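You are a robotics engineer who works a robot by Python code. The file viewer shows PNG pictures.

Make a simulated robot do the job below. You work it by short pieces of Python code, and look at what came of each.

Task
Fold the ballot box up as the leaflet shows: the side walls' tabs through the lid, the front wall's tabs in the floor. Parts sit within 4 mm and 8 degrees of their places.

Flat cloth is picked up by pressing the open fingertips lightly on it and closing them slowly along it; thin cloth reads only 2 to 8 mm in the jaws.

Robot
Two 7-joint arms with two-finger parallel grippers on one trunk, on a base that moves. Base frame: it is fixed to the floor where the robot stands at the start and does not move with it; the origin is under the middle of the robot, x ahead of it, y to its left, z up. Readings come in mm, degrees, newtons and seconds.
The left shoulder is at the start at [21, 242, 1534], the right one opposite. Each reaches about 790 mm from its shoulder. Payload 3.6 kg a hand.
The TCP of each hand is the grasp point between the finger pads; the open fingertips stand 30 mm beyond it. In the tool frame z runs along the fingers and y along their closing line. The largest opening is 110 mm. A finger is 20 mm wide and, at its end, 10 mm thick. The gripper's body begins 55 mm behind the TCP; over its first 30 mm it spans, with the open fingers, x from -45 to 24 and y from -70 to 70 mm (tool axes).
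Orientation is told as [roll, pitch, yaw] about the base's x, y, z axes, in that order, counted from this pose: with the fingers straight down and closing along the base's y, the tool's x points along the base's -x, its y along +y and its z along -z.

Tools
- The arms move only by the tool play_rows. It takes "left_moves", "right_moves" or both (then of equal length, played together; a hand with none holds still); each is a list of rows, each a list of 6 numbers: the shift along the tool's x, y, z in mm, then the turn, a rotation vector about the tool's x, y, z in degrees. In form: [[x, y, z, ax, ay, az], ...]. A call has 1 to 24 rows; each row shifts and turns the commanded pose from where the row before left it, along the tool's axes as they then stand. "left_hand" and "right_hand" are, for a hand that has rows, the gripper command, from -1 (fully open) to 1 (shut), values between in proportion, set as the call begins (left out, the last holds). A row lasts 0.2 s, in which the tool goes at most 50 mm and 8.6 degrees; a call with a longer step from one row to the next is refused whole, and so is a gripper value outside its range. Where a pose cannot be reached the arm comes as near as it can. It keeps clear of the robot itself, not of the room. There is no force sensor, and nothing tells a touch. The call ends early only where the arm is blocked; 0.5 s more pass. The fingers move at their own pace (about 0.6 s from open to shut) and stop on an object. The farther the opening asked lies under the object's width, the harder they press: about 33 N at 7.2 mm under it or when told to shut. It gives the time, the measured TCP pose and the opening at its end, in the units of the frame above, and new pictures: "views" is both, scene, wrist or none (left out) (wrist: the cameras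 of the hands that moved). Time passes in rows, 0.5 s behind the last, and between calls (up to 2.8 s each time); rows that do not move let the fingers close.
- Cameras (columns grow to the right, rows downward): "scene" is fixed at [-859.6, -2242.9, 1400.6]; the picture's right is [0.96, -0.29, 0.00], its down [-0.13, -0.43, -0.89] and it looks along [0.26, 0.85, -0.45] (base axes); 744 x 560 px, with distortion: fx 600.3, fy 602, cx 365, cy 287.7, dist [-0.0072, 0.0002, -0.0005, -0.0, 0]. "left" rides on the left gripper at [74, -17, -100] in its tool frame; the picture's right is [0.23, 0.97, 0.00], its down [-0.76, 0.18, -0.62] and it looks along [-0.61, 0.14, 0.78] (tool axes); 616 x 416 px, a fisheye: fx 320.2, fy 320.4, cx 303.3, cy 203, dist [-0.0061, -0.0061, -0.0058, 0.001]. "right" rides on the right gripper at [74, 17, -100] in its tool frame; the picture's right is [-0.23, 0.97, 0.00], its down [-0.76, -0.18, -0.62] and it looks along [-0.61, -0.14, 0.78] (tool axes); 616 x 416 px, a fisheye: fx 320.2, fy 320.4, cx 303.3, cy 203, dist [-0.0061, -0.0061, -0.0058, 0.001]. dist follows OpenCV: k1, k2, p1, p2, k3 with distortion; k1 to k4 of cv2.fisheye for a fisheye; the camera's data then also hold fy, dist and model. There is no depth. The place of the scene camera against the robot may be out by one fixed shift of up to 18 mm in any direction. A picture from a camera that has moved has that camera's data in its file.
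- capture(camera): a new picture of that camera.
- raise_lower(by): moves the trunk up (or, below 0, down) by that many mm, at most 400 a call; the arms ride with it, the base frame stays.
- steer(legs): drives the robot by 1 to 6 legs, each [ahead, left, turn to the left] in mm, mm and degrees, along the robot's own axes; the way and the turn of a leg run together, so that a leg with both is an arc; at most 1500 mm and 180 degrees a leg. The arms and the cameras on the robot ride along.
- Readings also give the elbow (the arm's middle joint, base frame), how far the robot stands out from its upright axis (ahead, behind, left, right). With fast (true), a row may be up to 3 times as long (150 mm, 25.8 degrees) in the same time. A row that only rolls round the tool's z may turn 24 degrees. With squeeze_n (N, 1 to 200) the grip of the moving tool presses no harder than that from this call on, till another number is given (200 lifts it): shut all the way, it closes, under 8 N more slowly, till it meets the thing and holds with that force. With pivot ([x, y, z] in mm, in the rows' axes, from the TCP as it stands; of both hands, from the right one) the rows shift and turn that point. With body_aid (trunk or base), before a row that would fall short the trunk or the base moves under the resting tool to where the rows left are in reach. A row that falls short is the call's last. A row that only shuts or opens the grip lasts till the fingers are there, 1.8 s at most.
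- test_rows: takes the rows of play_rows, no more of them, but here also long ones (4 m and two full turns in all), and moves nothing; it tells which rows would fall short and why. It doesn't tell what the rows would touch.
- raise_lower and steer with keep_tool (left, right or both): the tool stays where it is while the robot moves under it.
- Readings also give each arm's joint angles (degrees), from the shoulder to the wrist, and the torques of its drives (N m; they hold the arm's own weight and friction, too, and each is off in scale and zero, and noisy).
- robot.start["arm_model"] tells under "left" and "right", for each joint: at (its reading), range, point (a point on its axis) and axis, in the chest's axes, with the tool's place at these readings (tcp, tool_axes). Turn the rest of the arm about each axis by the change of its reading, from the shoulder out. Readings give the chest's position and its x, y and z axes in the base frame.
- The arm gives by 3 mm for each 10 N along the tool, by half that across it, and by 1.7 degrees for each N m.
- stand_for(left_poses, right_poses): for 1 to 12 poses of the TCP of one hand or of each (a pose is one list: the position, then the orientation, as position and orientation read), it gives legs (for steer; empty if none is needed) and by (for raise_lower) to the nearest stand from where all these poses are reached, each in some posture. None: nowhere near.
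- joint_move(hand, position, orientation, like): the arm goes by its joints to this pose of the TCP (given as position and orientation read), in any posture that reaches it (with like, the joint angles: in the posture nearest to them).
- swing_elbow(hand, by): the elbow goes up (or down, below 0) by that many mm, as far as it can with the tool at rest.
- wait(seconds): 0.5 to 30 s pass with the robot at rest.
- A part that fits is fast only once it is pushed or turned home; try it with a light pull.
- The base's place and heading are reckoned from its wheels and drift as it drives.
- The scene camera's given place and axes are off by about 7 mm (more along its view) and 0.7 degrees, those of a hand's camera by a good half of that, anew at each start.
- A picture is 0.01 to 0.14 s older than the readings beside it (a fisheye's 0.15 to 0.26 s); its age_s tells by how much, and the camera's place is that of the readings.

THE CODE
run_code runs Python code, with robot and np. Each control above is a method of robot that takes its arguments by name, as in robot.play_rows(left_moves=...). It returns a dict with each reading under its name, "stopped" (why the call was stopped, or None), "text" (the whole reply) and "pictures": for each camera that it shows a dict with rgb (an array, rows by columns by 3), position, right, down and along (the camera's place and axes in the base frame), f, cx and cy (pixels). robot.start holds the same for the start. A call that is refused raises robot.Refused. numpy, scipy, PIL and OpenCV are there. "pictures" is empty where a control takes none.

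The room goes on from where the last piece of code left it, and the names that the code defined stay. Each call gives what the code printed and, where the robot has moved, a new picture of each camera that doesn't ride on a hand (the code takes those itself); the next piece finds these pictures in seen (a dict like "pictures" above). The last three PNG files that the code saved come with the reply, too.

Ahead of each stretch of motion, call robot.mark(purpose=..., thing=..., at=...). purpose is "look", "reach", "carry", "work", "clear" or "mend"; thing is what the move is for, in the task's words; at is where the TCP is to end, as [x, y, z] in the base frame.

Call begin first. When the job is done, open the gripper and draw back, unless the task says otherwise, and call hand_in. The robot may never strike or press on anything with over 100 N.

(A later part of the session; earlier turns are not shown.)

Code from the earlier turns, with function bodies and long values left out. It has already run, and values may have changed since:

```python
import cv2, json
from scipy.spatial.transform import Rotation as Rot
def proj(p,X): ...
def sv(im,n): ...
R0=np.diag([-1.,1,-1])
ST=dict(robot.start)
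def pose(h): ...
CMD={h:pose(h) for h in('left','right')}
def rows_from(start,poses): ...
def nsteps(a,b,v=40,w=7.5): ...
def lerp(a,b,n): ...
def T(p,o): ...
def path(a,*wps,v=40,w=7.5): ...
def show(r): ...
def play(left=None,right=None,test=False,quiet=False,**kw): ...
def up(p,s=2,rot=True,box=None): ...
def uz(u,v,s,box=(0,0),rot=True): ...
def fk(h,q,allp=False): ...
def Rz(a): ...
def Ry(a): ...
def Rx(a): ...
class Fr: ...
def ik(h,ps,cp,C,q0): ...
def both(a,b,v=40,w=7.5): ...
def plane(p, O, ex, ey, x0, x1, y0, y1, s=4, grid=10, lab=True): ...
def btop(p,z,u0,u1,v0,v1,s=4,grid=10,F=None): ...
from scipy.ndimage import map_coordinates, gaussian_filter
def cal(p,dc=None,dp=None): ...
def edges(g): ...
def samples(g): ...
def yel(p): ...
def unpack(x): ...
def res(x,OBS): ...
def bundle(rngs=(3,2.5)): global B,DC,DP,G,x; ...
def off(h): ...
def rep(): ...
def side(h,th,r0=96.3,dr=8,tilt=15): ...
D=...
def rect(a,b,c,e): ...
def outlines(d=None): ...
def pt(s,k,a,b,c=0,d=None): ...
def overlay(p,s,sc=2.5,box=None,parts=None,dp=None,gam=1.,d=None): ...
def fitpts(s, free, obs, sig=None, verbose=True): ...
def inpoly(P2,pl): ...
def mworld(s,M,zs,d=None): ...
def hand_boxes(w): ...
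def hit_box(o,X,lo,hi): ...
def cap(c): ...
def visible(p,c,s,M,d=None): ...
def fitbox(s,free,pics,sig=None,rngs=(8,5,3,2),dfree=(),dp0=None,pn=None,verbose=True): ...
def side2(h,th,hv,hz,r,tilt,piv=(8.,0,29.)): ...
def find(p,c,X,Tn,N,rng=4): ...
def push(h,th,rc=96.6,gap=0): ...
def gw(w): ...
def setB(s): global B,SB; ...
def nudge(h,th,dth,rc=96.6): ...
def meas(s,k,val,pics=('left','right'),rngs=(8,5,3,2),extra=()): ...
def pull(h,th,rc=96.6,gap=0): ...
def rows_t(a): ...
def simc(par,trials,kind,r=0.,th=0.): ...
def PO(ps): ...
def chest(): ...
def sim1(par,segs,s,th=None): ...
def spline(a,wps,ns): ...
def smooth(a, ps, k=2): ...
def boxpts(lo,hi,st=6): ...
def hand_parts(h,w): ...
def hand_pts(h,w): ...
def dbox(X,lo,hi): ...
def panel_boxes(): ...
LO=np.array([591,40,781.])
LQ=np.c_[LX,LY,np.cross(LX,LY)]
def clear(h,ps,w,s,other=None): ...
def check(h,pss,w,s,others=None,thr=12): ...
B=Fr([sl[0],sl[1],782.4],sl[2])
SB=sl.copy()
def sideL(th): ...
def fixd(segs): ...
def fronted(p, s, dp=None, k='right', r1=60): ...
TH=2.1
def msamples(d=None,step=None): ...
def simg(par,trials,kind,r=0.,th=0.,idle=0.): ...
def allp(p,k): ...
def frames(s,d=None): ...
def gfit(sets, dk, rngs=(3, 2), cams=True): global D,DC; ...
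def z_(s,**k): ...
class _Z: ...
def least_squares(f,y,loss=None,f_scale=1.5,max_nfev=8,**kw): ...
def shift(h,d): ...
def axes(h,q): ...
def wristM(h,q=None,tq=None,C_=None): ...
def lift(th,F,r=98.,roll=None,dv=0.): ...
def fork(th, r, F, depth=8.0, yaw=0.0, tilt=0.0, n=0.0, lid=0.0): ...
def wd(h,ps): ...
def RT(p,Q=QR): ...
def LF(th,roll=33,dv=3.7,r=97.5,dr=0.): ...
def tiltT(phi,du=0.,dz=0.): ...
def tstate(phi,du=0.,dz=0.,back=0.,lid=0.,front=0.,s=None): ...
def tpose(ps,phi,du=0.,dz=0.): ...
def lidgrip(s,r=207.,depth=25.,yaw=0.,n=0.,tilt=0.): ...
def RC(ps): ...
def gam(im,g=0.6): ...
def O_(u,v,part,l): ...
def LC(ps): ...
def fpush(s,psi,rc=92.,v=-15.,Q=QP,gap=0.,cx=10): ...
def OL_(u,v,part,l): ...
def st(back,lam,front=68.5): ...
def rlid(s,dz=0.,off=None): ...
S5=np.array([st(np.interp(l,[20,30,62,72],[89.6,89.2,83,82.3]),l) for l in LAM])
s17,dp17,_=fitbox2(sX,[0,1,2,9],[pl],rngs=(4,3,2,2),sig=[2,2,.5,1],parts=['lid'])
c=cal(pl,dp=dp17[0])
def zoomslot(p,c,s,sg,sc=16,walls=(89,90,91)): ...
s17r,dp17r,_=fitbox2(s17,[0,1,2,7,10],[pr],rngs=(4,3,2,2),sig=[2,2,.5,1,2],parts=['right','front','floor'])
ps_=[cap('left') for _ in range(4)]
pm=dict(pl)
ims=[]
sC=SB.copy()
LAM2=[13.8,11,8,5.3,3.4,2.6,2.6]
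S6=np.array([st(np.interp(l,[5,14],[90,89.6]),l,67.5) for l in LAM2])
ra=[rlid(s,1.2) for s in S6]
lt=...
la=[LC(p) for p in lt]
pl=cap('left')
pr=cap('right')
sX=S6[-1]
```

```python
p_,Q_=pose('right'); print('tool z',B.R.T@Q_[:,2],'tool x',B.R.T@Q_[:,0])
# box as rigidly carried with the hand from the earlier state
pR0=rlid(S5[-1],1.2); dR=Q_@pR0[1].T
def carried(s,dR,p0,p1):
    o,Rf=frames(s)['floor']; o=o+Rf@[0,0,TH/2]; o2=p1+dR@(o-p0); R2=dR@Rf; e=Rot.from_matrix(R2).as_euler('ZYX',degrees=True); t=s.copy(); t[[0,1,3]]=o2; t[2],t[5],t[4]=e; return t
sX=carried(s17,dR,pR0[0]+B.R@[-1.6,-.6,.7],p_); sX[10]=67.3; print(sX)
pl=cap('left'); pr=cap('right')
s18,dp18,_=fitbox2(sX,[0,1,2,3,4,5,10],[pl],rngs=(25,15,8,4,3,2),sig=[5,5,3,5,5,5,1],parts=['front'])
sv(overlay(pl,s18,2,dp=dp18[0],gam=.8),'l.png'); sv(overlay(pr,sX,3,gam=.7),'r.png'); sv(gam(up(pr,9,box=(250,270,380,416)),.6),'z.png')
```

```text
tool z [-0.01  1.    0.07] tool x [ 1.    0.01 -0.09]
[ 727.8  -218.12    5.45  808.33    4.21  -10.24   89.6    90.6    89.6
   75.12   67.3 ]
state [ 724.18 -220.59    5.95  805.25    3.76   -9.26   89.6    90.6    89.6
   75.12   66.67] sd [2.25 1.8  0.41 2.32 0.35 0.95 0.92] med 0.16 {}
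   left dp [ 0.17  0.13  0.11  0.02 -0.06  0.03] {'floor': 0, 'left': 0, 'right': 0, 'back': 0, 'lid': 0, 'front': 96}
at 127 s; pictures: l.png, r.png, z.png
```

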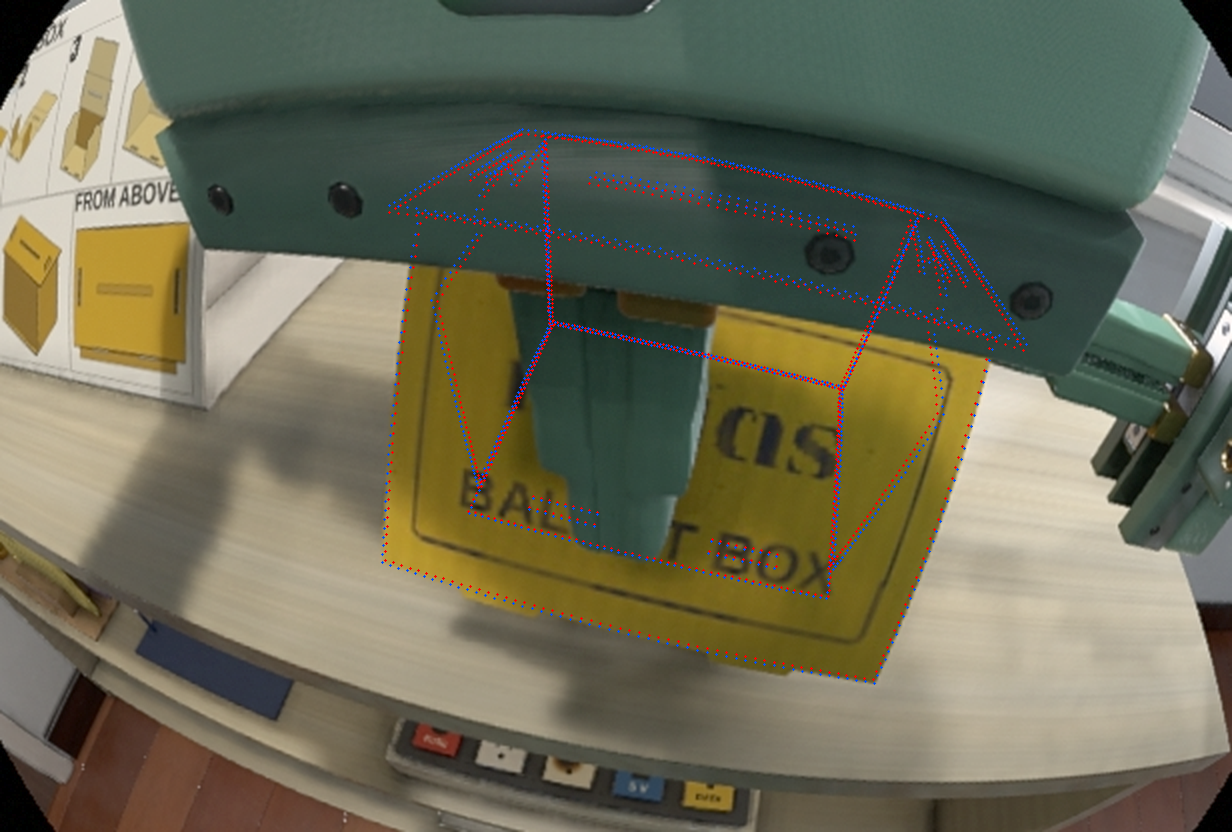

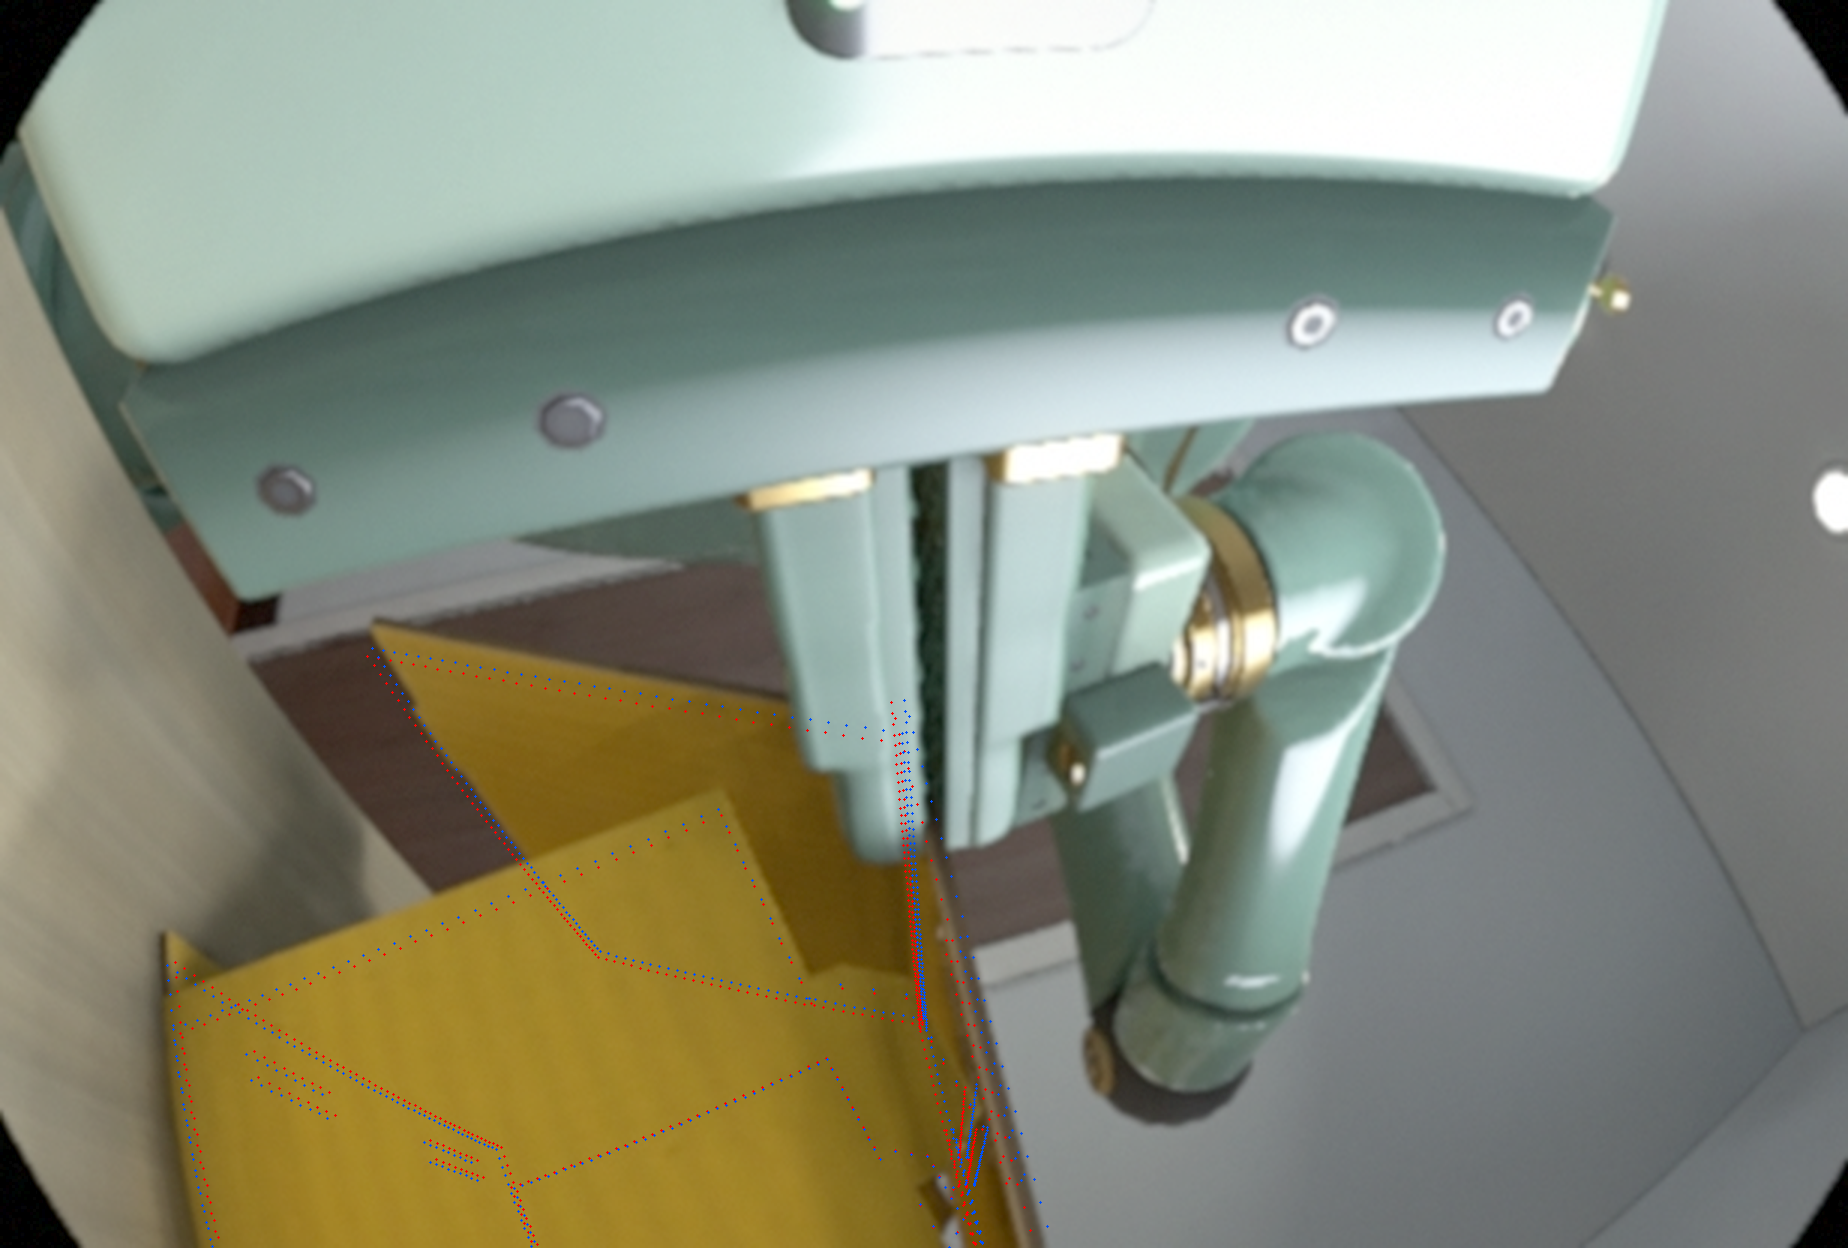

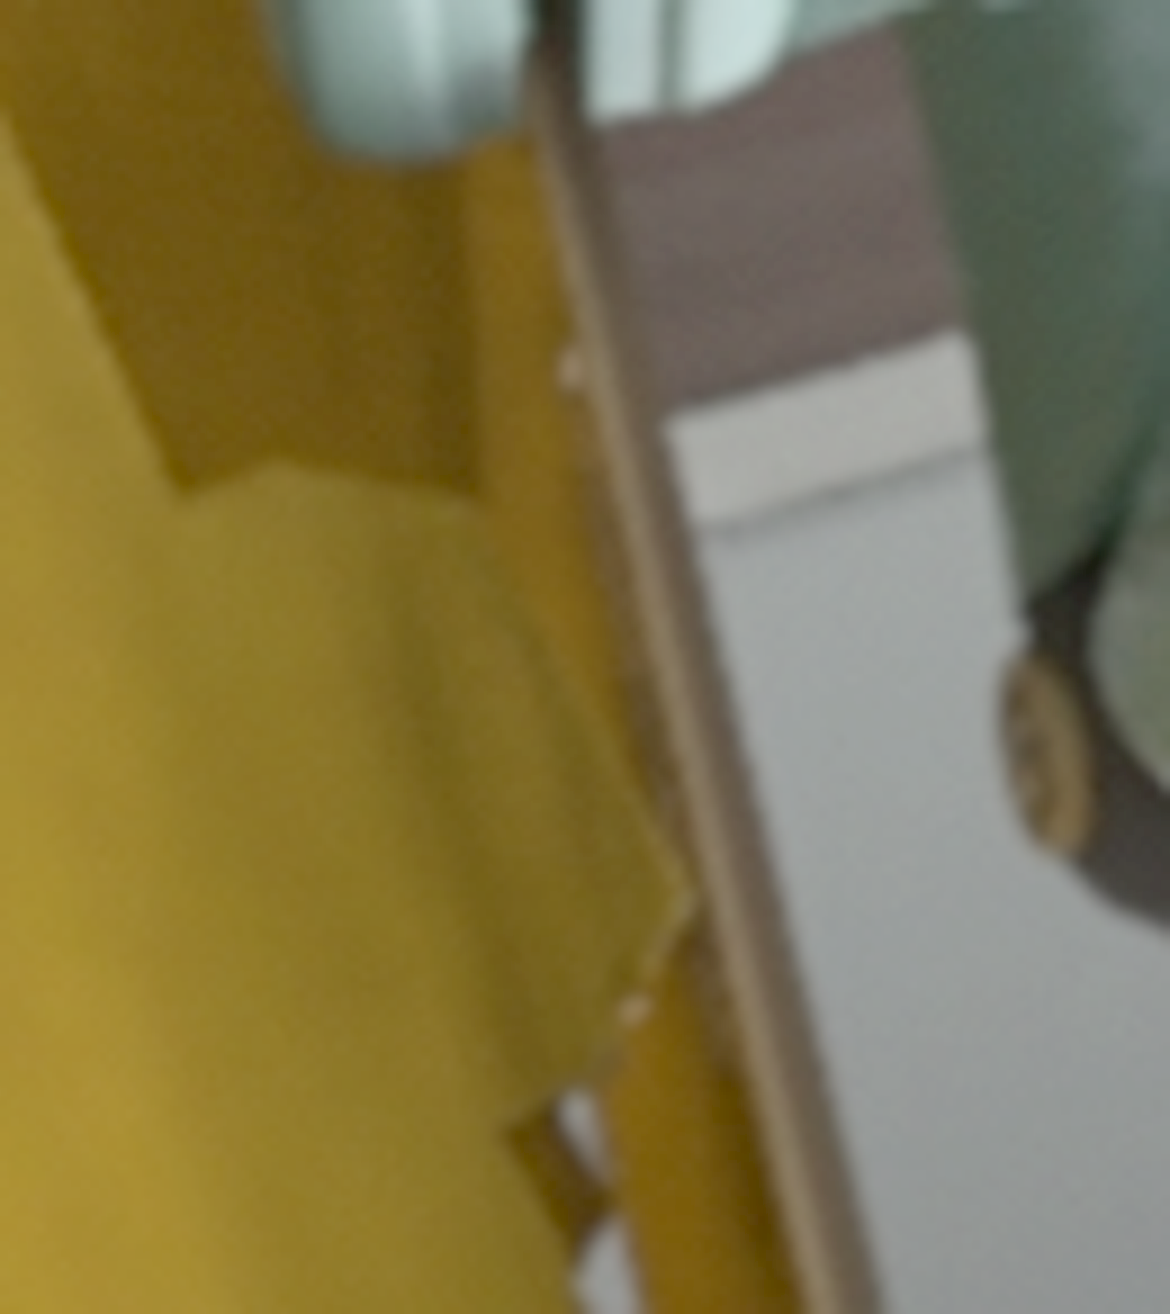

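```python
def okrows(l,r_):
    ps={'left':l,'right':r_}; ps={h:list(v) for h,v in ps.items() if v}; n=max(len(v) for v in ps.values())
    for h in ps: ps[h]+=[ps[h][-1]]*(n-len(ps[h]))
    t=robot.test_rows(**{h+'_moves':rows_from(CMD[h],v) for h,v in ps.items()})['text']; print(t); return t.startswith('every row')
def stx(u,pitch,roll,back,lid,v=0.,front=67.3):
    s=SB.copy(); Rf=Ry(-pitch)@Rx(roll); lo=(Rf@[D['uf'],-D['a'],-TH])[2]; s[[0,1,3]]=B.w([u,v,-TH-lo]); s[4]=roll; s[5]=-pitch; s[8:11]=back,lid,front; return s
print(B.l(s18[[0,1,3]]))
K=[(20,9.3,3.4,89.6,75,6),(25,6.5,1.8,89.4,75,3),(34,3.2,.5,88.8,74.6,1),(46,.8,0,87,73.6,0),(59,0,0,84,71.6,0),(71,0,0,81,69,0),(82,0,0,78,66.5,0),(91,0,0,75.3,64.2,0),(98,0,0,73,62,0),(103,0,0,71.2,60.3,0),(105,0,0,70.5,59.5,0),(105,0,0,70.5,59.5,0)]
S7=np.array([stx(*k) for k in K]); ra=[rlid(s,0.7) for s in S7]
print(B.inv(CMD['right'])[0].round(1)); print(np.array([B.inv(p)[0] for p in ra]).round(1).tolist())
LK=[(-167,5,109,-8),(-167,4,108,-8),(-165,2,107,-9),(-160,-2,104,-13),(-152,-9,100,-19),(-142,-18,95,-26),(-131,-29,90,-34),(-119,-41,86,-42),(-106,-53,83,-50),(-92,-64,82,-58),(-77,-73,83,-65),(-62,-78,84,-70)]
lt=[B.tip(k[:3],Ry(k[3])@R0) for k in LK]
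check('left',lt,36,S7,('right',ra,2),thr=25)
fin=[B.tip([105-97,-79,88],Ry(-70)@R0)]; check('left',fin,36,S7[-1],('right',ra[-1:],2),thr=30)
okrows(lt+fin,ra)
```

```text
[15.56  7.4  22.85]
[-92.8 -84.5 139.6]
[[-89.0, -86.4, 139.7], [-78.0, -85.7, 139.7], [-60.2, -84.6, 140.4], [-37.6, -84.4, 143.5], [-13.7, -84.4, 150.1], [8.4, -84.4, 157.4], [30.2, -84.4, 163.9], [49.4, -84.4, 169.1], [65.8, -84.4, 173.3], [78.4, -84.4, 176.1], [83.5, -84.4, 177.2], [83.5, -84.4, 177.2]]
left 0 [-167.    5.  109.] {'front': (24.9, 'f+')}
left 0 [  8. -79.  88.] {'right': (16.6, 'f+'), 'front': (21.8, 'body')}
left hand would fall short: row 4, 5, 6, 7, 8, 9, 10, 11, 12 (row 4: the arm would meet the robot's body; short by 6.0 mm and 4.0 degrees; another posture of the arm reaches the last pose; with body_aid the robot looks for a place from which the rows are in reach)
at 127 s; pictures: scene
```

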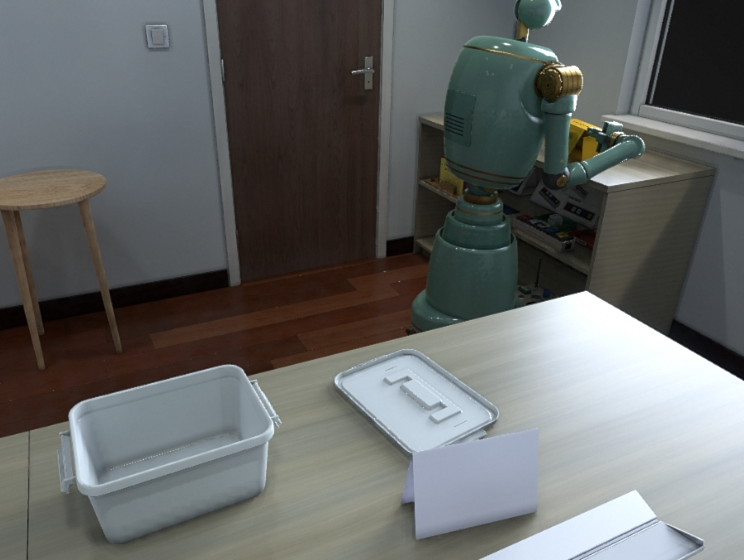

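```python
def mk(yaw=0,vend=-79):
    P_=[-8,-8,-8,-8,-9,-12,-18,-25,-33,-41,-49,-57,-64,-69,-70]
    U_=[-167,-167,-166,-163,-155,-141,-124,-108,-94,-81,-70,-60,-50,-42,-38]
    f_=np.clip((np.arange(15)-3)/11,0,1); f_=f_*f_*(3-2*f_)
    return [B.tip([u,5+(vend-5)*f,109-22*f],Rz(yaw*f)@Ry(p)@R0) for u,p,f in zip(U_,P_,f_)]
S7x=np.array(list(S7)+[S7[-1]]*3)
for yaw in(0,-12):
    lt=mk(yaw); fin=[B.tip([105-97,-79,88],Rz(yaw)@Ry(-70)@R0)]
    check('left',lt,36,S7x,('right',ra,2),thr=25); okrows(lt+fin,ra)
    cp,C=chest(); q=np.array(ST['left_joint angles'])
    for ps in lt+fin: q,e,pp=ik('left',ps,cp,C,q)
    print(q.round(),e.round(1),'elbow',B.l(pp[3]).round(),'wrist',B.l(pp[5]).round())
```

```text
left 0 [-167.    5.  109.] {'front': (24.9, 'f+')}
left hand would fall short: row 12 (row 12: the arm would meet the robot's body; short by 4.0 mm and 3.0 degrees; another posture of the arm reaches the last pose; with body_aid the robot looks for a place from which the rows are in reach)
[  87.   -3. -113.  105.   54. -132.  162.] 0.0 elbow [-119.  184.  254.] wrist [-199.  -79.  163.]
left 0 [-167.    5.  109.] {'front': (24.9, 'f+')}
every row is in reach
[  93.    2. -119.  112.   41. -114.  154.] 0.0 elbow [-109.  213.  284.] wrist [-194.  -36.  163.]
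at 127 s; pictures: scene
```

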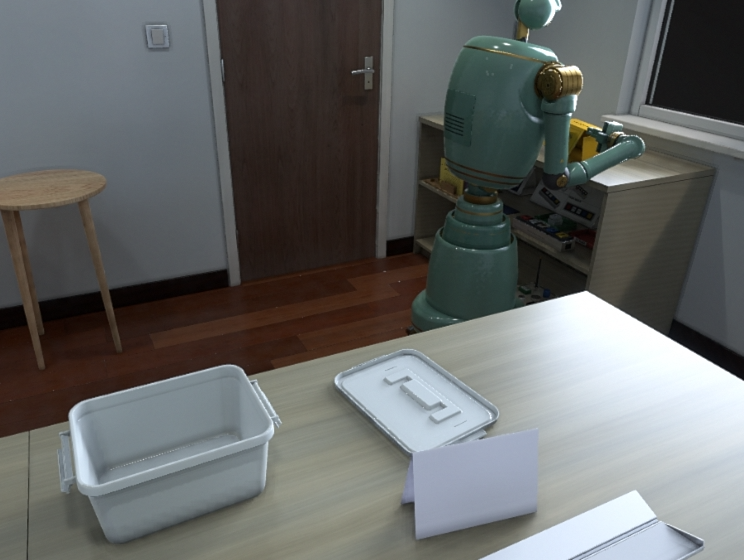

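```python
K=[(20,9.3,3.4,89.6,75,6),(26,6.5,1.8,89.4,75,3),(37,3.2,.5,88.8,74.6,1),(51,.8,0,87,73.6,0),(66,0,0,84,71.6,0),(80,0,0,81,69,0),(93,0,0,78,66.5,0),(103,0,0,75.3,64.2,0),(111,0,0,73,62,0),(116,0,0,71.2,60.3,0),(118,0,0,70.5,59.5,0)]
S7=np.array([stx(*k) for k in K]); ra=[rlid(s,0.7) for s in S7]
P_=[-8,-8,-8,-9,-12,-18,-25,-33,-41,-49,-57,-64,-69,-70]; U_=[-167,-166,-162,-152,-136,-118,-100,-84,-70,-57,-46,-36,-28,-24]
f_=np.clip((np.arange(14)-2)/11,0,1); f_=f_*f_*(3-2*f_)
lt=[B.tip([u,5+(-74-5)*f,109-22*f],Rz(-12*f)@Ry(p)@R0) for u,p,f in zip(U_,P_,f_)]
S7x=np.array(list(S7)+[S7[-1]]*3); check('left',lt,36,S7x,('right',ra,2),thr=25)
q=np.array(ST['left_joint angles']); dm=[]
for ps in lt+[B.tip([118-97,-79,88],Rz(-12)@Ry(-70)@R0)]:
    q,e,pp=ik('left',ps,cp,C,q); X=np.r_[np.linspace(pp[1],pp[3],10),np.linspace(pp[3],pp[5],10)]; dm.append(dbox((X-LO)@LQ,(0,0,-3),(425,310,3)).min().round())
print('arm axis to leaflet',dm,[B.l(LO+LQ@c).round().tolist() for c in[(0,0,0),(425,0,0),(425,310,0),(0,310,0)]])
OLv=np.array([-.3,1,-1.5]); la=[LC(p) for p in lt]
print(okrows(la,ra))
```

```text
left 0 [-167.    5.  109.] {'front': (24.9, 'f+')}
left 5 [-118.   -9.  105.] {'front': (22.7, 'f+')}
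left 6 [-100.  -19.  102.] {'front': (22.7, 'f+')}
arm axis to leaflet [np.float64(169.0), np.float64(169.0), np.float64(168.0), np.float64(168.0), np.float64(166.0), np.float64(164.0), np.float64(161.0), np.float64(158.0), np.float64(156.0), np.float64(155.0), np.float64(156.0), np.float64(157.0), np.float64(159.0), np.float64(160.0), np.float64(167.0)] [[-89.0, 281.0, -1.0], [-109.0, 705.0, -1.0], [45.0, 713.0, 267.0], [65.0, 288.0, 267.0]]
every row is in reach
True
at 127 s; pictures: scene
```

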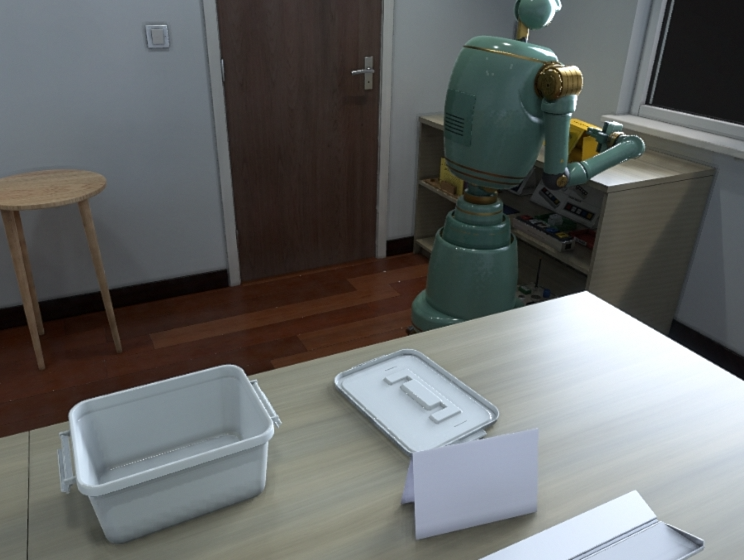

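```python
robot.mark(purpose='mend',thing='lid (raise it off the right tab) and right side wall',at=ra[-1][0].round().tolist())
r=play(la,ra,quiet=True,left_hand=gw(36)); rep(); print(ST['t'],wristM('right'))
pl=cap('left'); pr=cap('right'); sX=S7[-1].copy()
sv(overlay(pl,sX,3,gam=.8),'l.png'); sv(overlay(pr,sX,2,gam=.7),'r.png'); sv(up(cap('scene'),5,False,(500,40,720,200)),'s.png')
```

```text
left tip [-23.97 -75.72  86.74] [  0.1 -69.8 -12. ] cmd [-23.7 -75.   88.5] [ -0. -70. -12.] w 35.8 tq [11.12, -1.69, 6.63, 1.97, -0.95, -0.5, -0.11]
  right tip [ 93.55 -84.98 177.86] [-89.3 -48.8 179.2] cmd [ 96.54 -84.36 177.25] [-89.89 -49.7  180.  ] w 1.8 tq [14.22, 0.63, 0.89, 5.04, 0.8, 0.52, -0.02]
129.9 [ 0.81 -0.02  0.08]
at 130 s; pictures: scene, l.png, r.png, s.png
```

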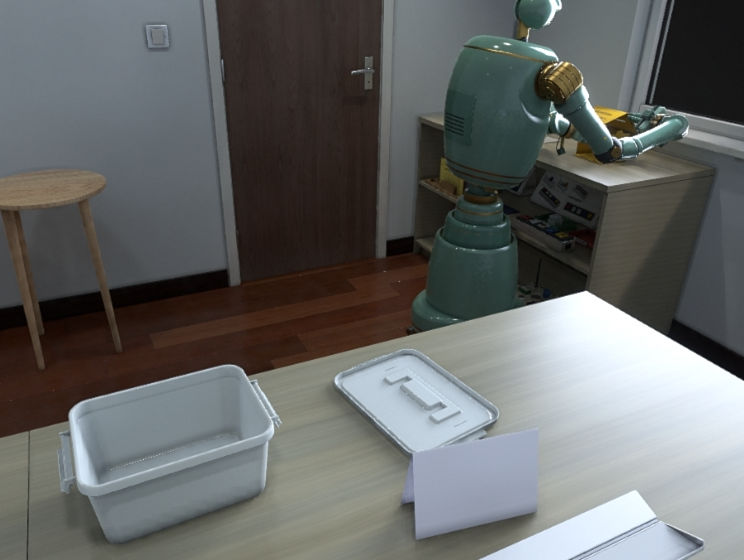

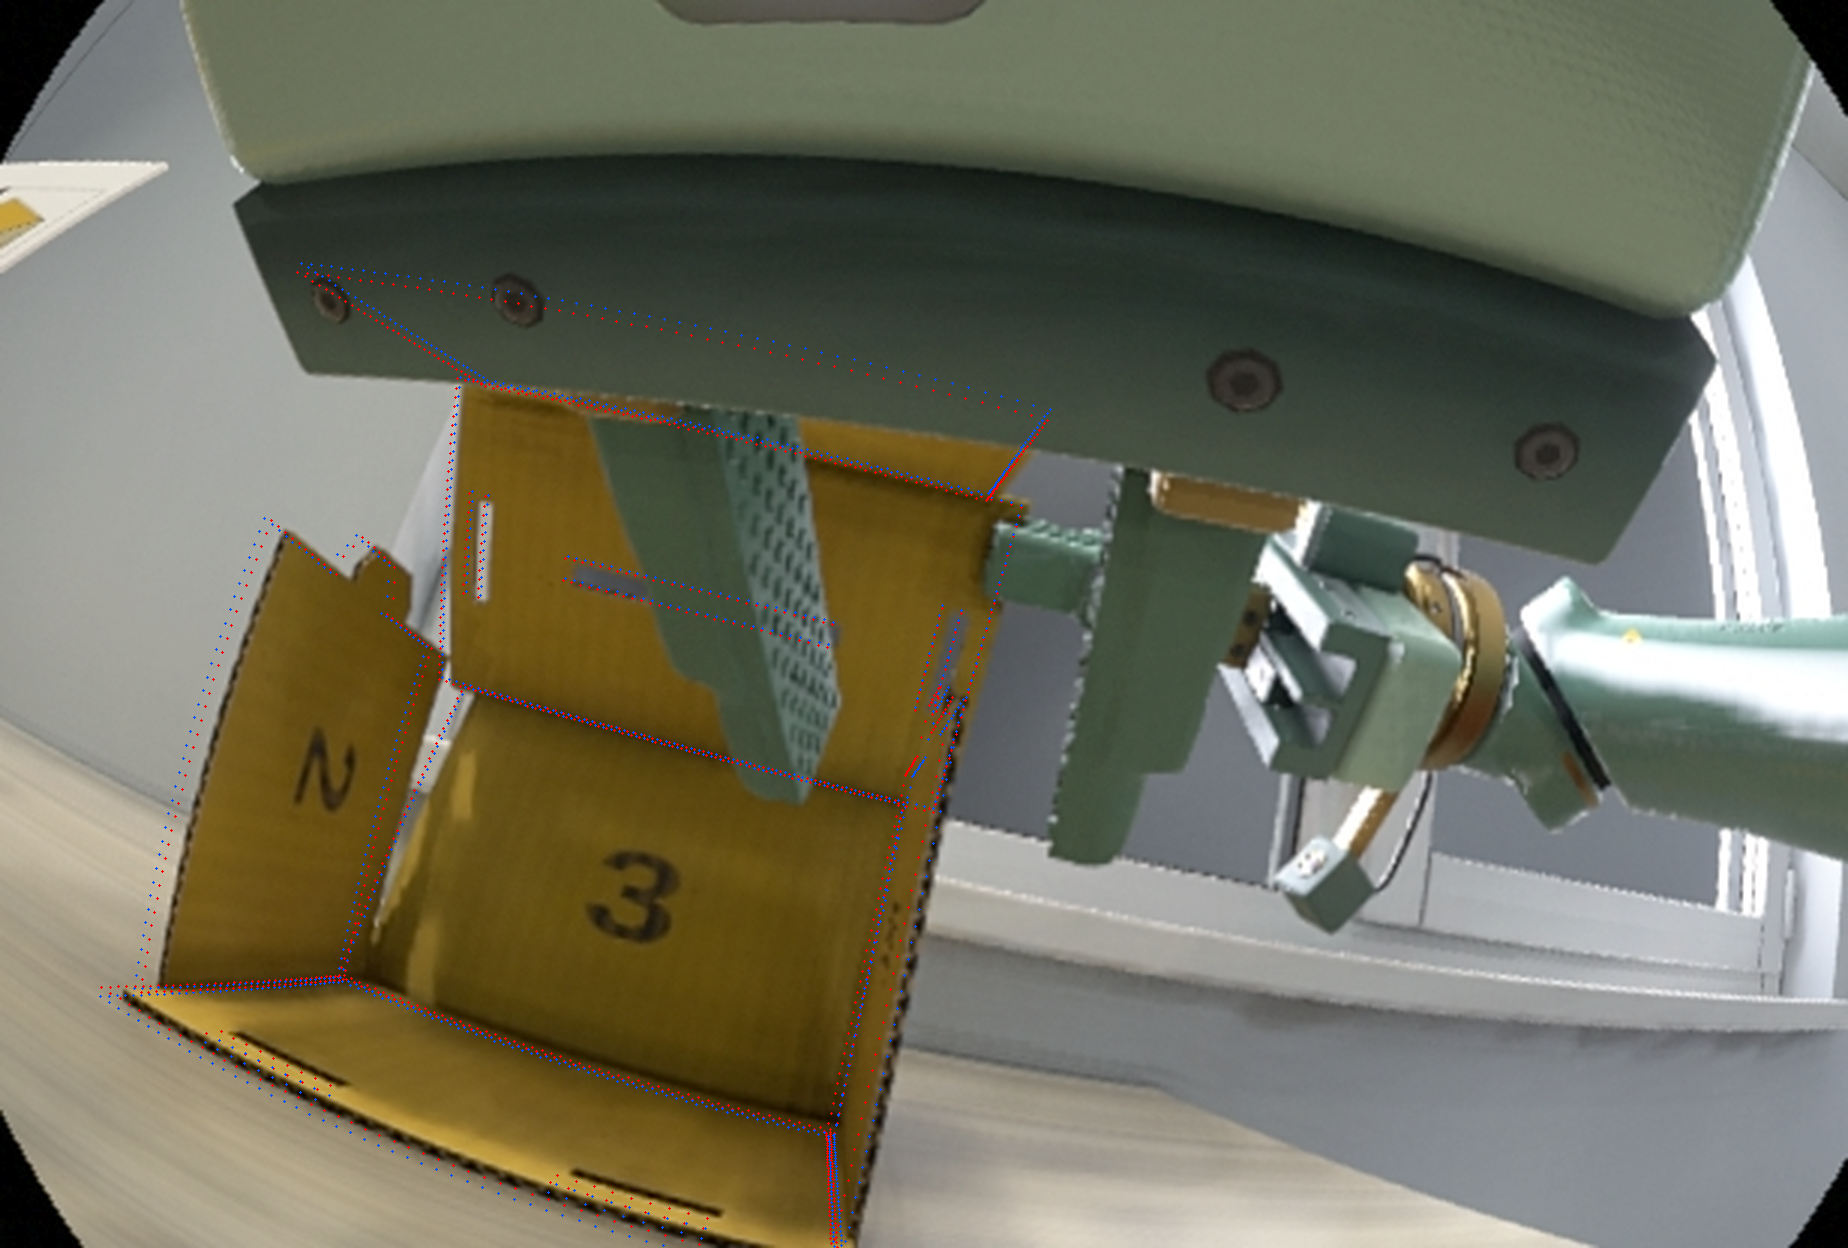

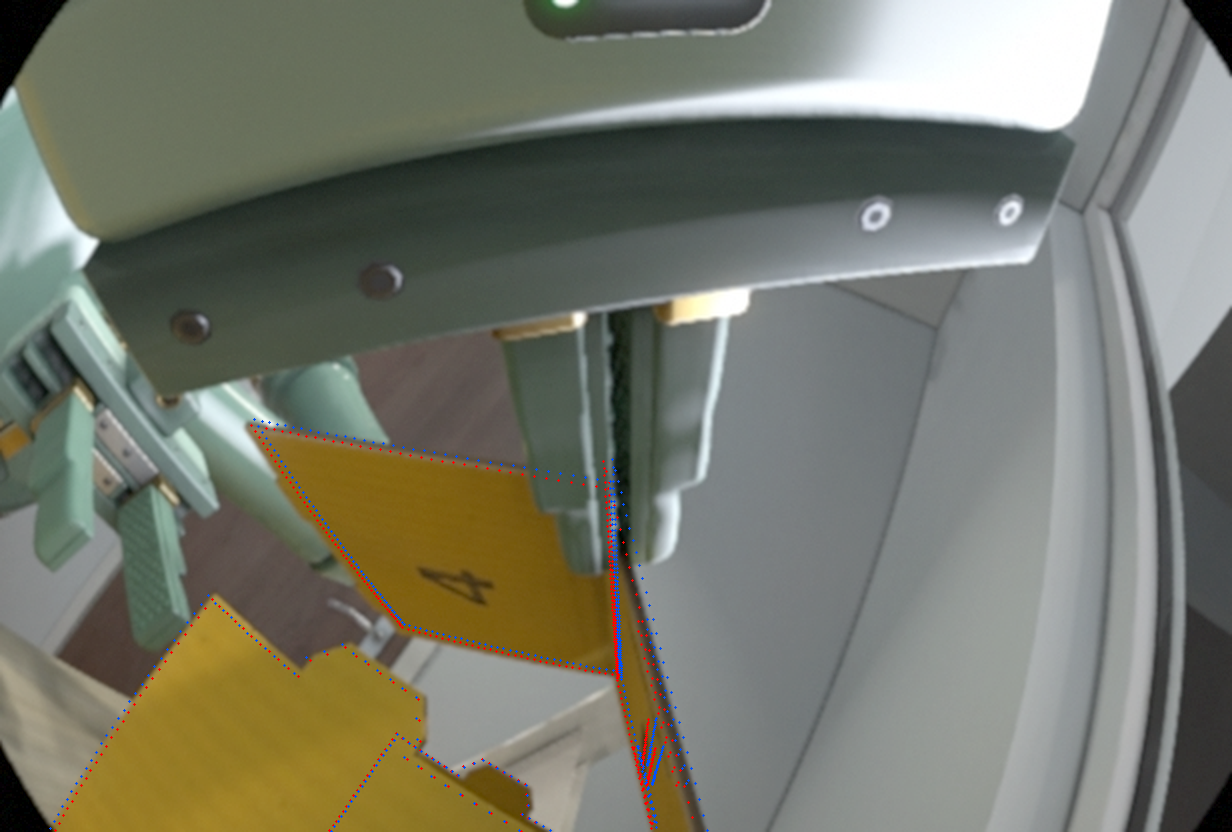

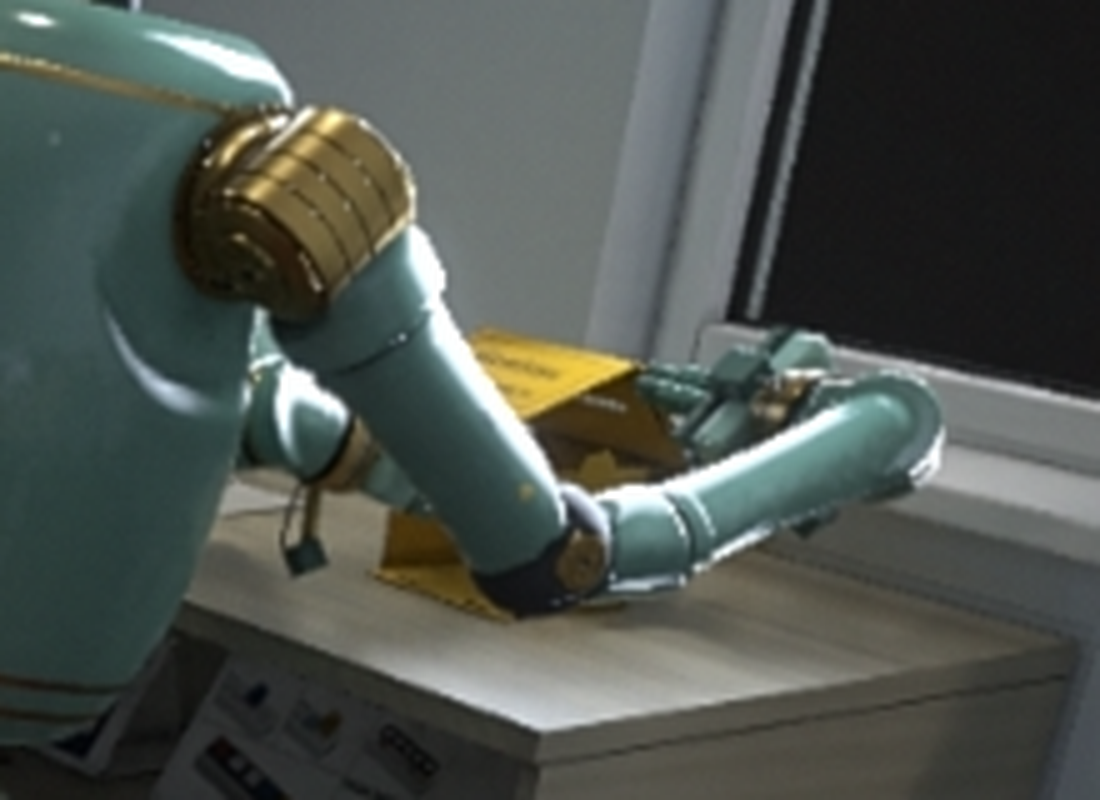

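```python
def O3(u,v,part,l): return (pl,np.array(uz(u,v,3)),part,l)
obs=[O3(287,531,'left',(-107,110.5,0)),O3(163,988,'left',(-107,0,0)),O3(123,993,'floor',(-121,79.6,0)),O3(445,657,'left',(-1.5,110.5,1)),O3(452,684,'lid',(0,91.5,1)),O3(1029,503,'lid',(109.2,-91.5,0)),O3(832,1130,'floor',(-1,-78.7,1)),O3(720,1214,'floor',(-106,-55,1))]
t=fitpts(sX,[0,1,2,3,5,8,9],obs,sig=[8,4,2,2,3,4,4])
s19,dp19,_=fitbox(t,[0,1,2,3,4,5,6,7,8,9],[pl],rngs=(4,3,2,2),sig=[3,3,1,2,1,2,1,1,2,2]); print(B.l(s19[[0,1,3]]))
sv(overlay(pl,s19,4,dp=dp19[0],gam=.7,box=(20,110,400,416)),'l.png'); sv(gam(up(pl,9,box=(260,150,370,416)),.6),'z.png')
```

```text
fit [ 832.69 -219.39    5.42  782.14    0.      0.28   89.6    90.6    72.27
   55.61   67.3 ] res [-0.1 -0.2  1.3 -1.1  0.   0.3 -0.4  0.   0.2  0.6  0.3 -0.5 -1.4  0.3
  0.1  0.5]
state [ 831.33 -220.68    5.35  782.63   -0.46    0.45   89.63   90.6    72.1
   59.7    67.3 ] sd [1.29 1.48 0.36 1.14 0.29 0.29 0.08 1.   0.17 0.29] med 0.34 {}
   left dp [ 0.2   0.19 -0.12  0.04  0.01  0.04] {'floor': 68, 'left': 85, 'right': 0, 'back': 27, 'lid': 90, 'front': 0}
[122.08  -4.08   0.23]
at 130 s; pictures: l.png
```

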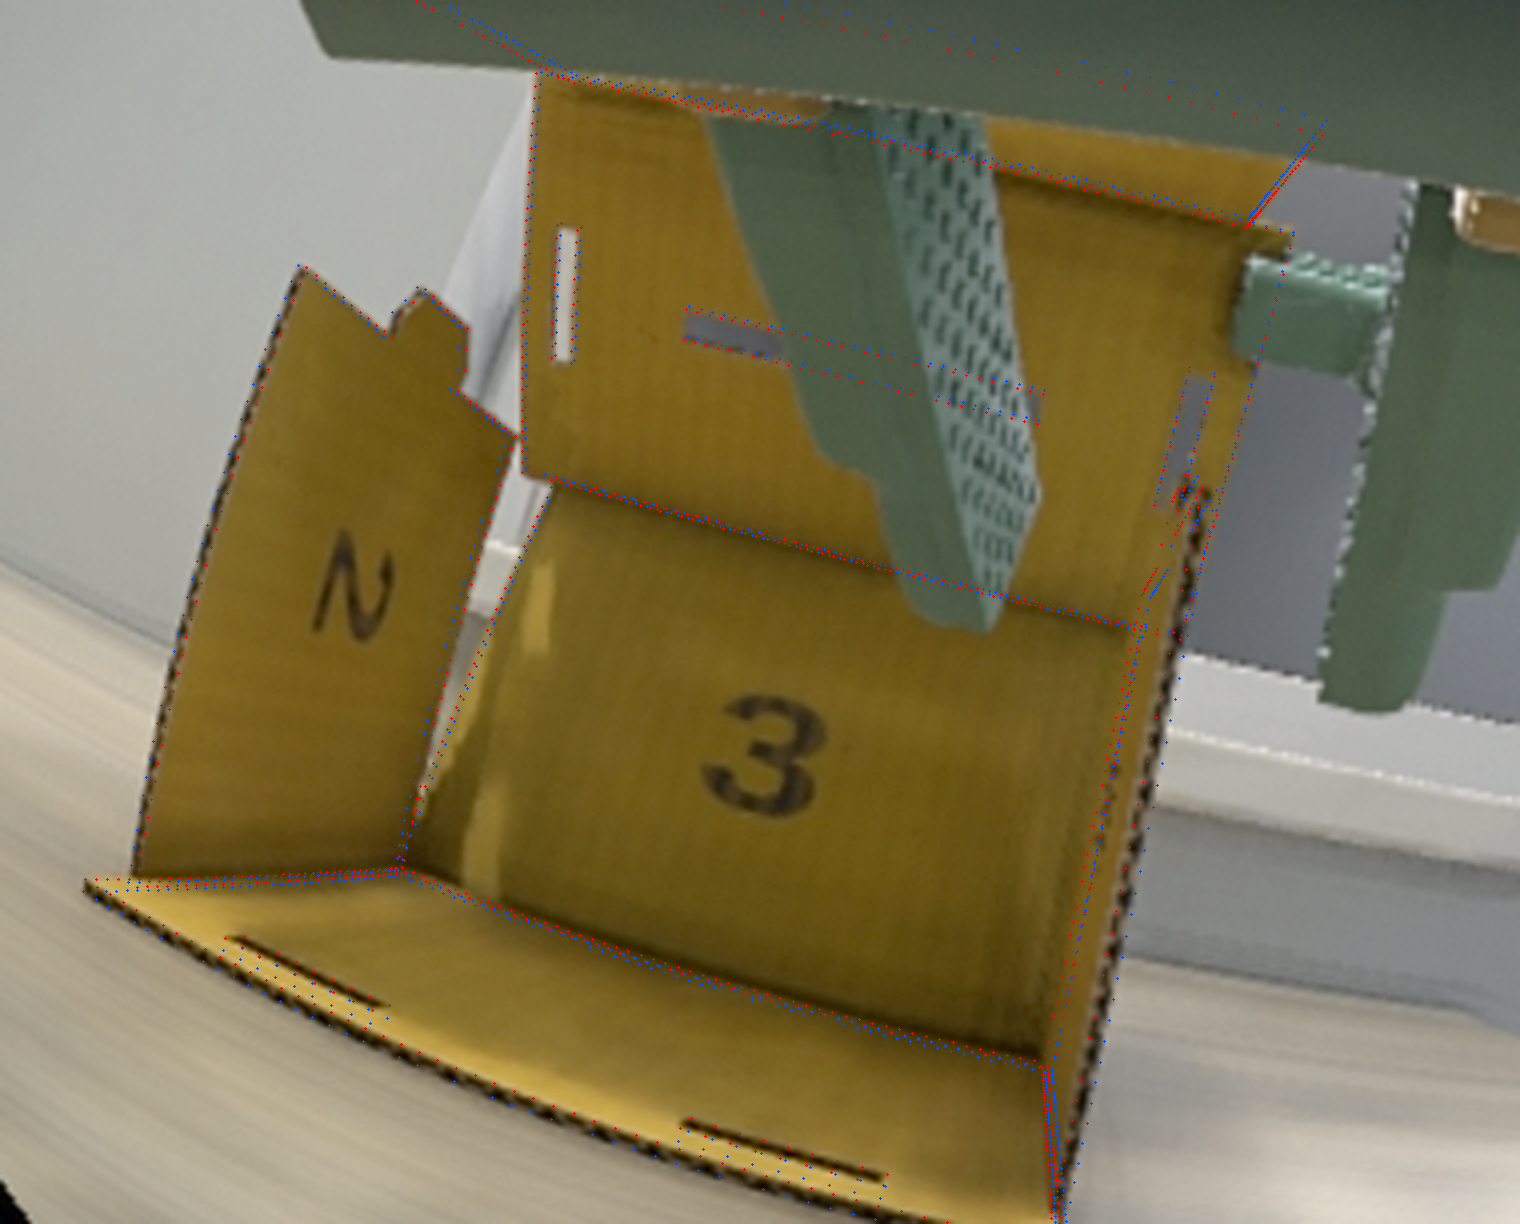

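```python
def wallang(p,s,dp,k,r1=106,pr_=True):
    e=fronted(p,s,dp,k,r1); c_=e[:,1:].mean(1); w=e[:,2]-e[:,1]; m=(w>1)&(w<4)
    z=least_squares(lambda y:y[0]+y[1]*e[m,0]-c_[m],[0,0],loss='cauchy',f_scale=.2).x
    if pr_: print(k,'base',round(z[0],2),'angle',round(90-np.degrees(z[1]),2),'offset at 122:',round(z[0]+122*z[1],2),'n',m.sum(),'w',np.median(w).round(2),c_.round(1).tolist())
    return z
def slotpos(p,s,dp,sg):
    c=cal(p,dp=dp); o,Rl=frames(s)['lid']; vs=np.arange(-7,17,.05); Y=yel(p)
    prf=np.mean([map_coordinates(Y,proj(c,o+np.c_[np.full(len(vs),r),sg*(79.6+vs),np.full(len(vs),0.)]@Rl.T).T[::-1],order=3) for r in np.linspace(50,69,12)],0)
    mid=(prf[:30].mean()+prf[120:160].mean())/2; k=np.where(np.diff(np.sign(prf-mid))!=0)[0]; return vs[k].round(2)
for k in('left','right'): wallang(pl,s19,dp19[0],k)
print('slot edges / lid edge, left',slotpos(pl,s19,dp19[0],1),'right',slotpos(pl,s19,dp19[0],-1))
s19b,dp19b,_=fitbox2(s19,[0,1,2,3,4,5,8,9],[pl],rngs=(3,2,2),sig=[3,3,1,2,1,2,2,2],parts=['floor','back','lid'])
for k in('left','right'): wallang(pl,s19b,dp19b[0],k)
print('slot edges / lid edge, left',slotpos(pl,s19b,dp19b[0],1),'right',slotpos(pl,s19b,dp19b[0],-1))
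o,Q=frames(s19b)['floor']; c=cal(pl,dp=dp19b[0])
sv(np.hstack([gam(plane(c,o+Q@[-107,0,0],-Q[:,1],Q[:,2],a,a+30,-6,122,8,5),.6) for a in(-95,65)]),'z.png')
```

```text
left base 0.64 angle 89.84 offset at 122: 0.98 n 25 w 1.9 [0.7, 0.6, 0.7, 0.6, 0.8, 0.6, 0.9, 0.7, 0.9, 0.7, 0.9, 0.7, 0.8, 0.8, 0.8, 0.9, 0.8, 0.9, 0.8, 0.9, 0.8, 1.0, 0.8, 1.1, 0.8]
right base 0.04 angle 90.82 offset at 122: -1.72 n 25 w 1.75 [-0.5, -0.2, -0.1, -0.2, -0.3, -0.2, -0.4, -0.2, -0.5, -0.4, -0.8, -0.5, -0.9, -0.7, -1.0, -0.8, -1.0, -1.0, -1.1, -1.1, -1.2, -1.4, -1.2, -1.6, -1.4]
slot edges / lid edge, left [-2.8   3.95 12.1 ] right [-3.05  3.15 11.9 ]
state [ 829.62 -221.36    5.01  782.81   -0.65    0.71   89.63   90.6    71.89
   59.59   67.3 ] sd [1.39 1.47 0.37 1.15 0.29 0.31 0.38 0.54] med 0.36 {}
   left dp [ 0.24  0.11 -0.04  0.02 -0.02  0.05] {'floor': 69, 'left': 0, 'right': 0, 'back': 27, 'lid': 88, 'front': 0}
left base -0.67 angle 89.75 offset at 122: -0.15 n 25 w 1.85 [-0.6, -0.7, -0.5, -0.7, -0.5, -0.6, -0.4, -0.6, -0.4, -0.6, -0.4, -0.5, -0.4, -0.4, -0.4, -0.3, -0.4, -0.3, -0.4, -0.2, -0.4, -0.1, -0.4, -0.1, -0.3]
right base 0.05 angle 90.63 offset at 122: -1.29 n 25 w 1.7 [-0.4, -0.1, -0.1, -0.1, -0.2, -0.1, -0.3, -0.1, -0.4, -0.3, -0.5, -0.4, -0.6, -0.5, -0.7, -0.6, -0.7, -0.8, -0.8, -0.9, -0.8, -1.2, -0.8, -1.3, -1.0]
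slot edges / lid edge, left [-2.85  3.95 12.15] right [-3.05  3.15 11.85]
at 130 s; pictures: z.png
```

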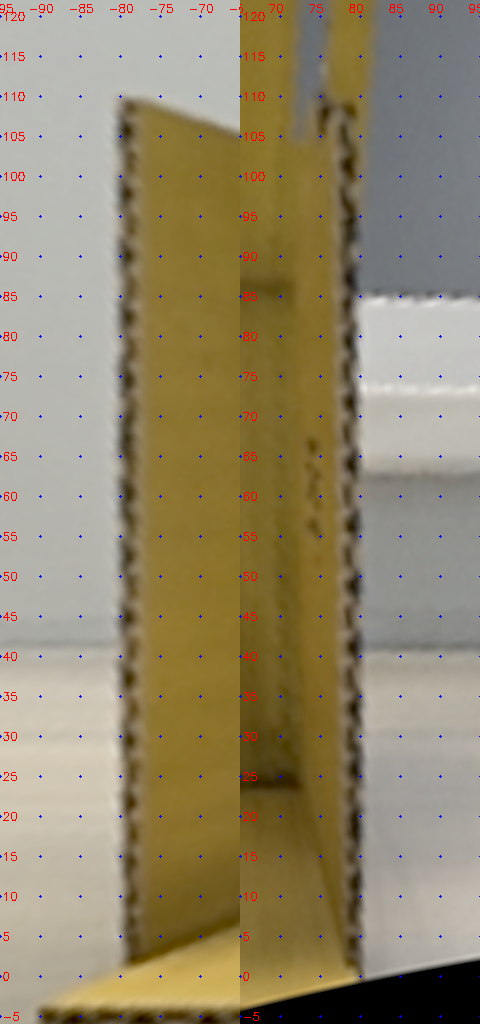

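```python
s19[6:8]=89.8,90.75; s19[9]=58
OLv=B.R.T@(pose('left')[0]+dp19[0][:3]-CMD['left'][0]); print(OLv)
Qn=CMD['left'][1]
def cornerpose(s,gap,u=-95.,h=99.): return (pt(s,'right',u,-h,1.05+gap)-Qn@[-10,17.9,30],Qn)
g1=cornerpose(s19,2.5); cur=(pose('left')[0],Qn)
mid=(cur[0]+(g1[0]-cur[0])*.6+B.R@[0,-1.5,0],Qn)
check('left',[mid,g1],36,s19,('right',[pose('right')],2),thr=30)
la=[LC(mid),LC((cur[0]+(g1[0]-cur[0])*.9+B.R@[0,-.3,0],Qn)),LC(g1)]
if okrows(la,None):
    robot.mark(purpose='mend',thing='right side wall',at=la[-1][0].round().tolist())
    r=play(la,None,quiet=True); rep(); print(ST['t'])
    pl=cap('left')
    s20,dp20,_=fitbox(s19,[0,1,2,3,4,5,6,8,9],[pl],rngs=(5,4,3,2,2),sig=[2,2,.7,1,.5,.7,1,1,1])
    for k in('left','right'): wallang(pl,s20,dp20[0],k,80)
    print(slotpos(pl,s20,dp20[0],1),slotpos(pl,s20,dp20[0],-1))
    p_,Q_=pose('left'); o,Rw=frames(s20)['right']; print('corner in wall frame',Rw.T@(p_+dp20[0][:3]+Q_@[-10,17.9,30]-o))
    sv(overlay(pl,s20,3,dp=dp20[0],gam=.7),'l.png'); sv(gam(up(pl,10,box=(250,170,390,310)),.6),'z.png')
```

```text
[-0.03 -0.61 -1.78]
left 0 [  2. -88.  89.] {'right': (9.8, 'f+'), 'front': (27.8, 'body')}
left 1 [ 20. -94.  90.] {'right': (2.6, 'f+'), 'front': (10.4, 'body')}
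every row is in reach
  left tip [ 21.1  -93.61  91.59] [  0.2 -69.9 -12.1] cmd [ 19.85 -93.13  91.86] [ -0. -70. -12.] w 35.8 tq [12.68, -2.27, 7.49, 1.0, -0.91, -0.47, -0.11]
  right tip [ 93.49 -84.98 177.59] [-89.4 -48.8 179.4] cmd [ 96.54 -84.36 177.25] [-89.89 -49.7  180.  ] w 1.8 tq [14.71, 0.72, 1.0, 5.16, 0.91, 0.52, -0.03]
130.9
state [ 831.71 -222.23    5.28  782.53   -0.47    0.72   89.67   90.75   72.37
   59.36   67.3 ] sd [1.16 1.25 0.34 0.78 0.25 0.26 0.08 0.13 0.22] med 0.2 {}
   left dp [-0.14  0.47  0.1   0.07 -0.05  0.16] {'floor': 43, 'left': 74, 'right': 0, 'back': 36, 'lid': 113, 'front': 0}
left base -1.05 angle 88.66 offset at 122: 1.8 n 15 w 1.95 [0.0, -1.6, -1.4, -0.8, -0.0, 1.8, 3.6, 4.9, 6.7, 8.4, 0.3, 0.3, 0.4, 0.4, 0.4, 0.5, 0.5, 0.6, 0.6]
right base 0.28 angle 90.6 offset at 122: -1.0 n 17 w 1.85 [0.0, 0.0, -0.3, 0.1, -0.0, 0.1, 0.1, 0.2, -0.1, -0.0, -0.3, -0.2, -0.5, -0.3, -0.7, -0.4, -0.4, -0.4, -0.6]
[-2.55  3.95 12.75] [-3.1   3.05 11.85]
corner in wall frame [ -94.46 -100.33    5.6 ]
at 131 s; pictures: scene, l.png, z.png
```

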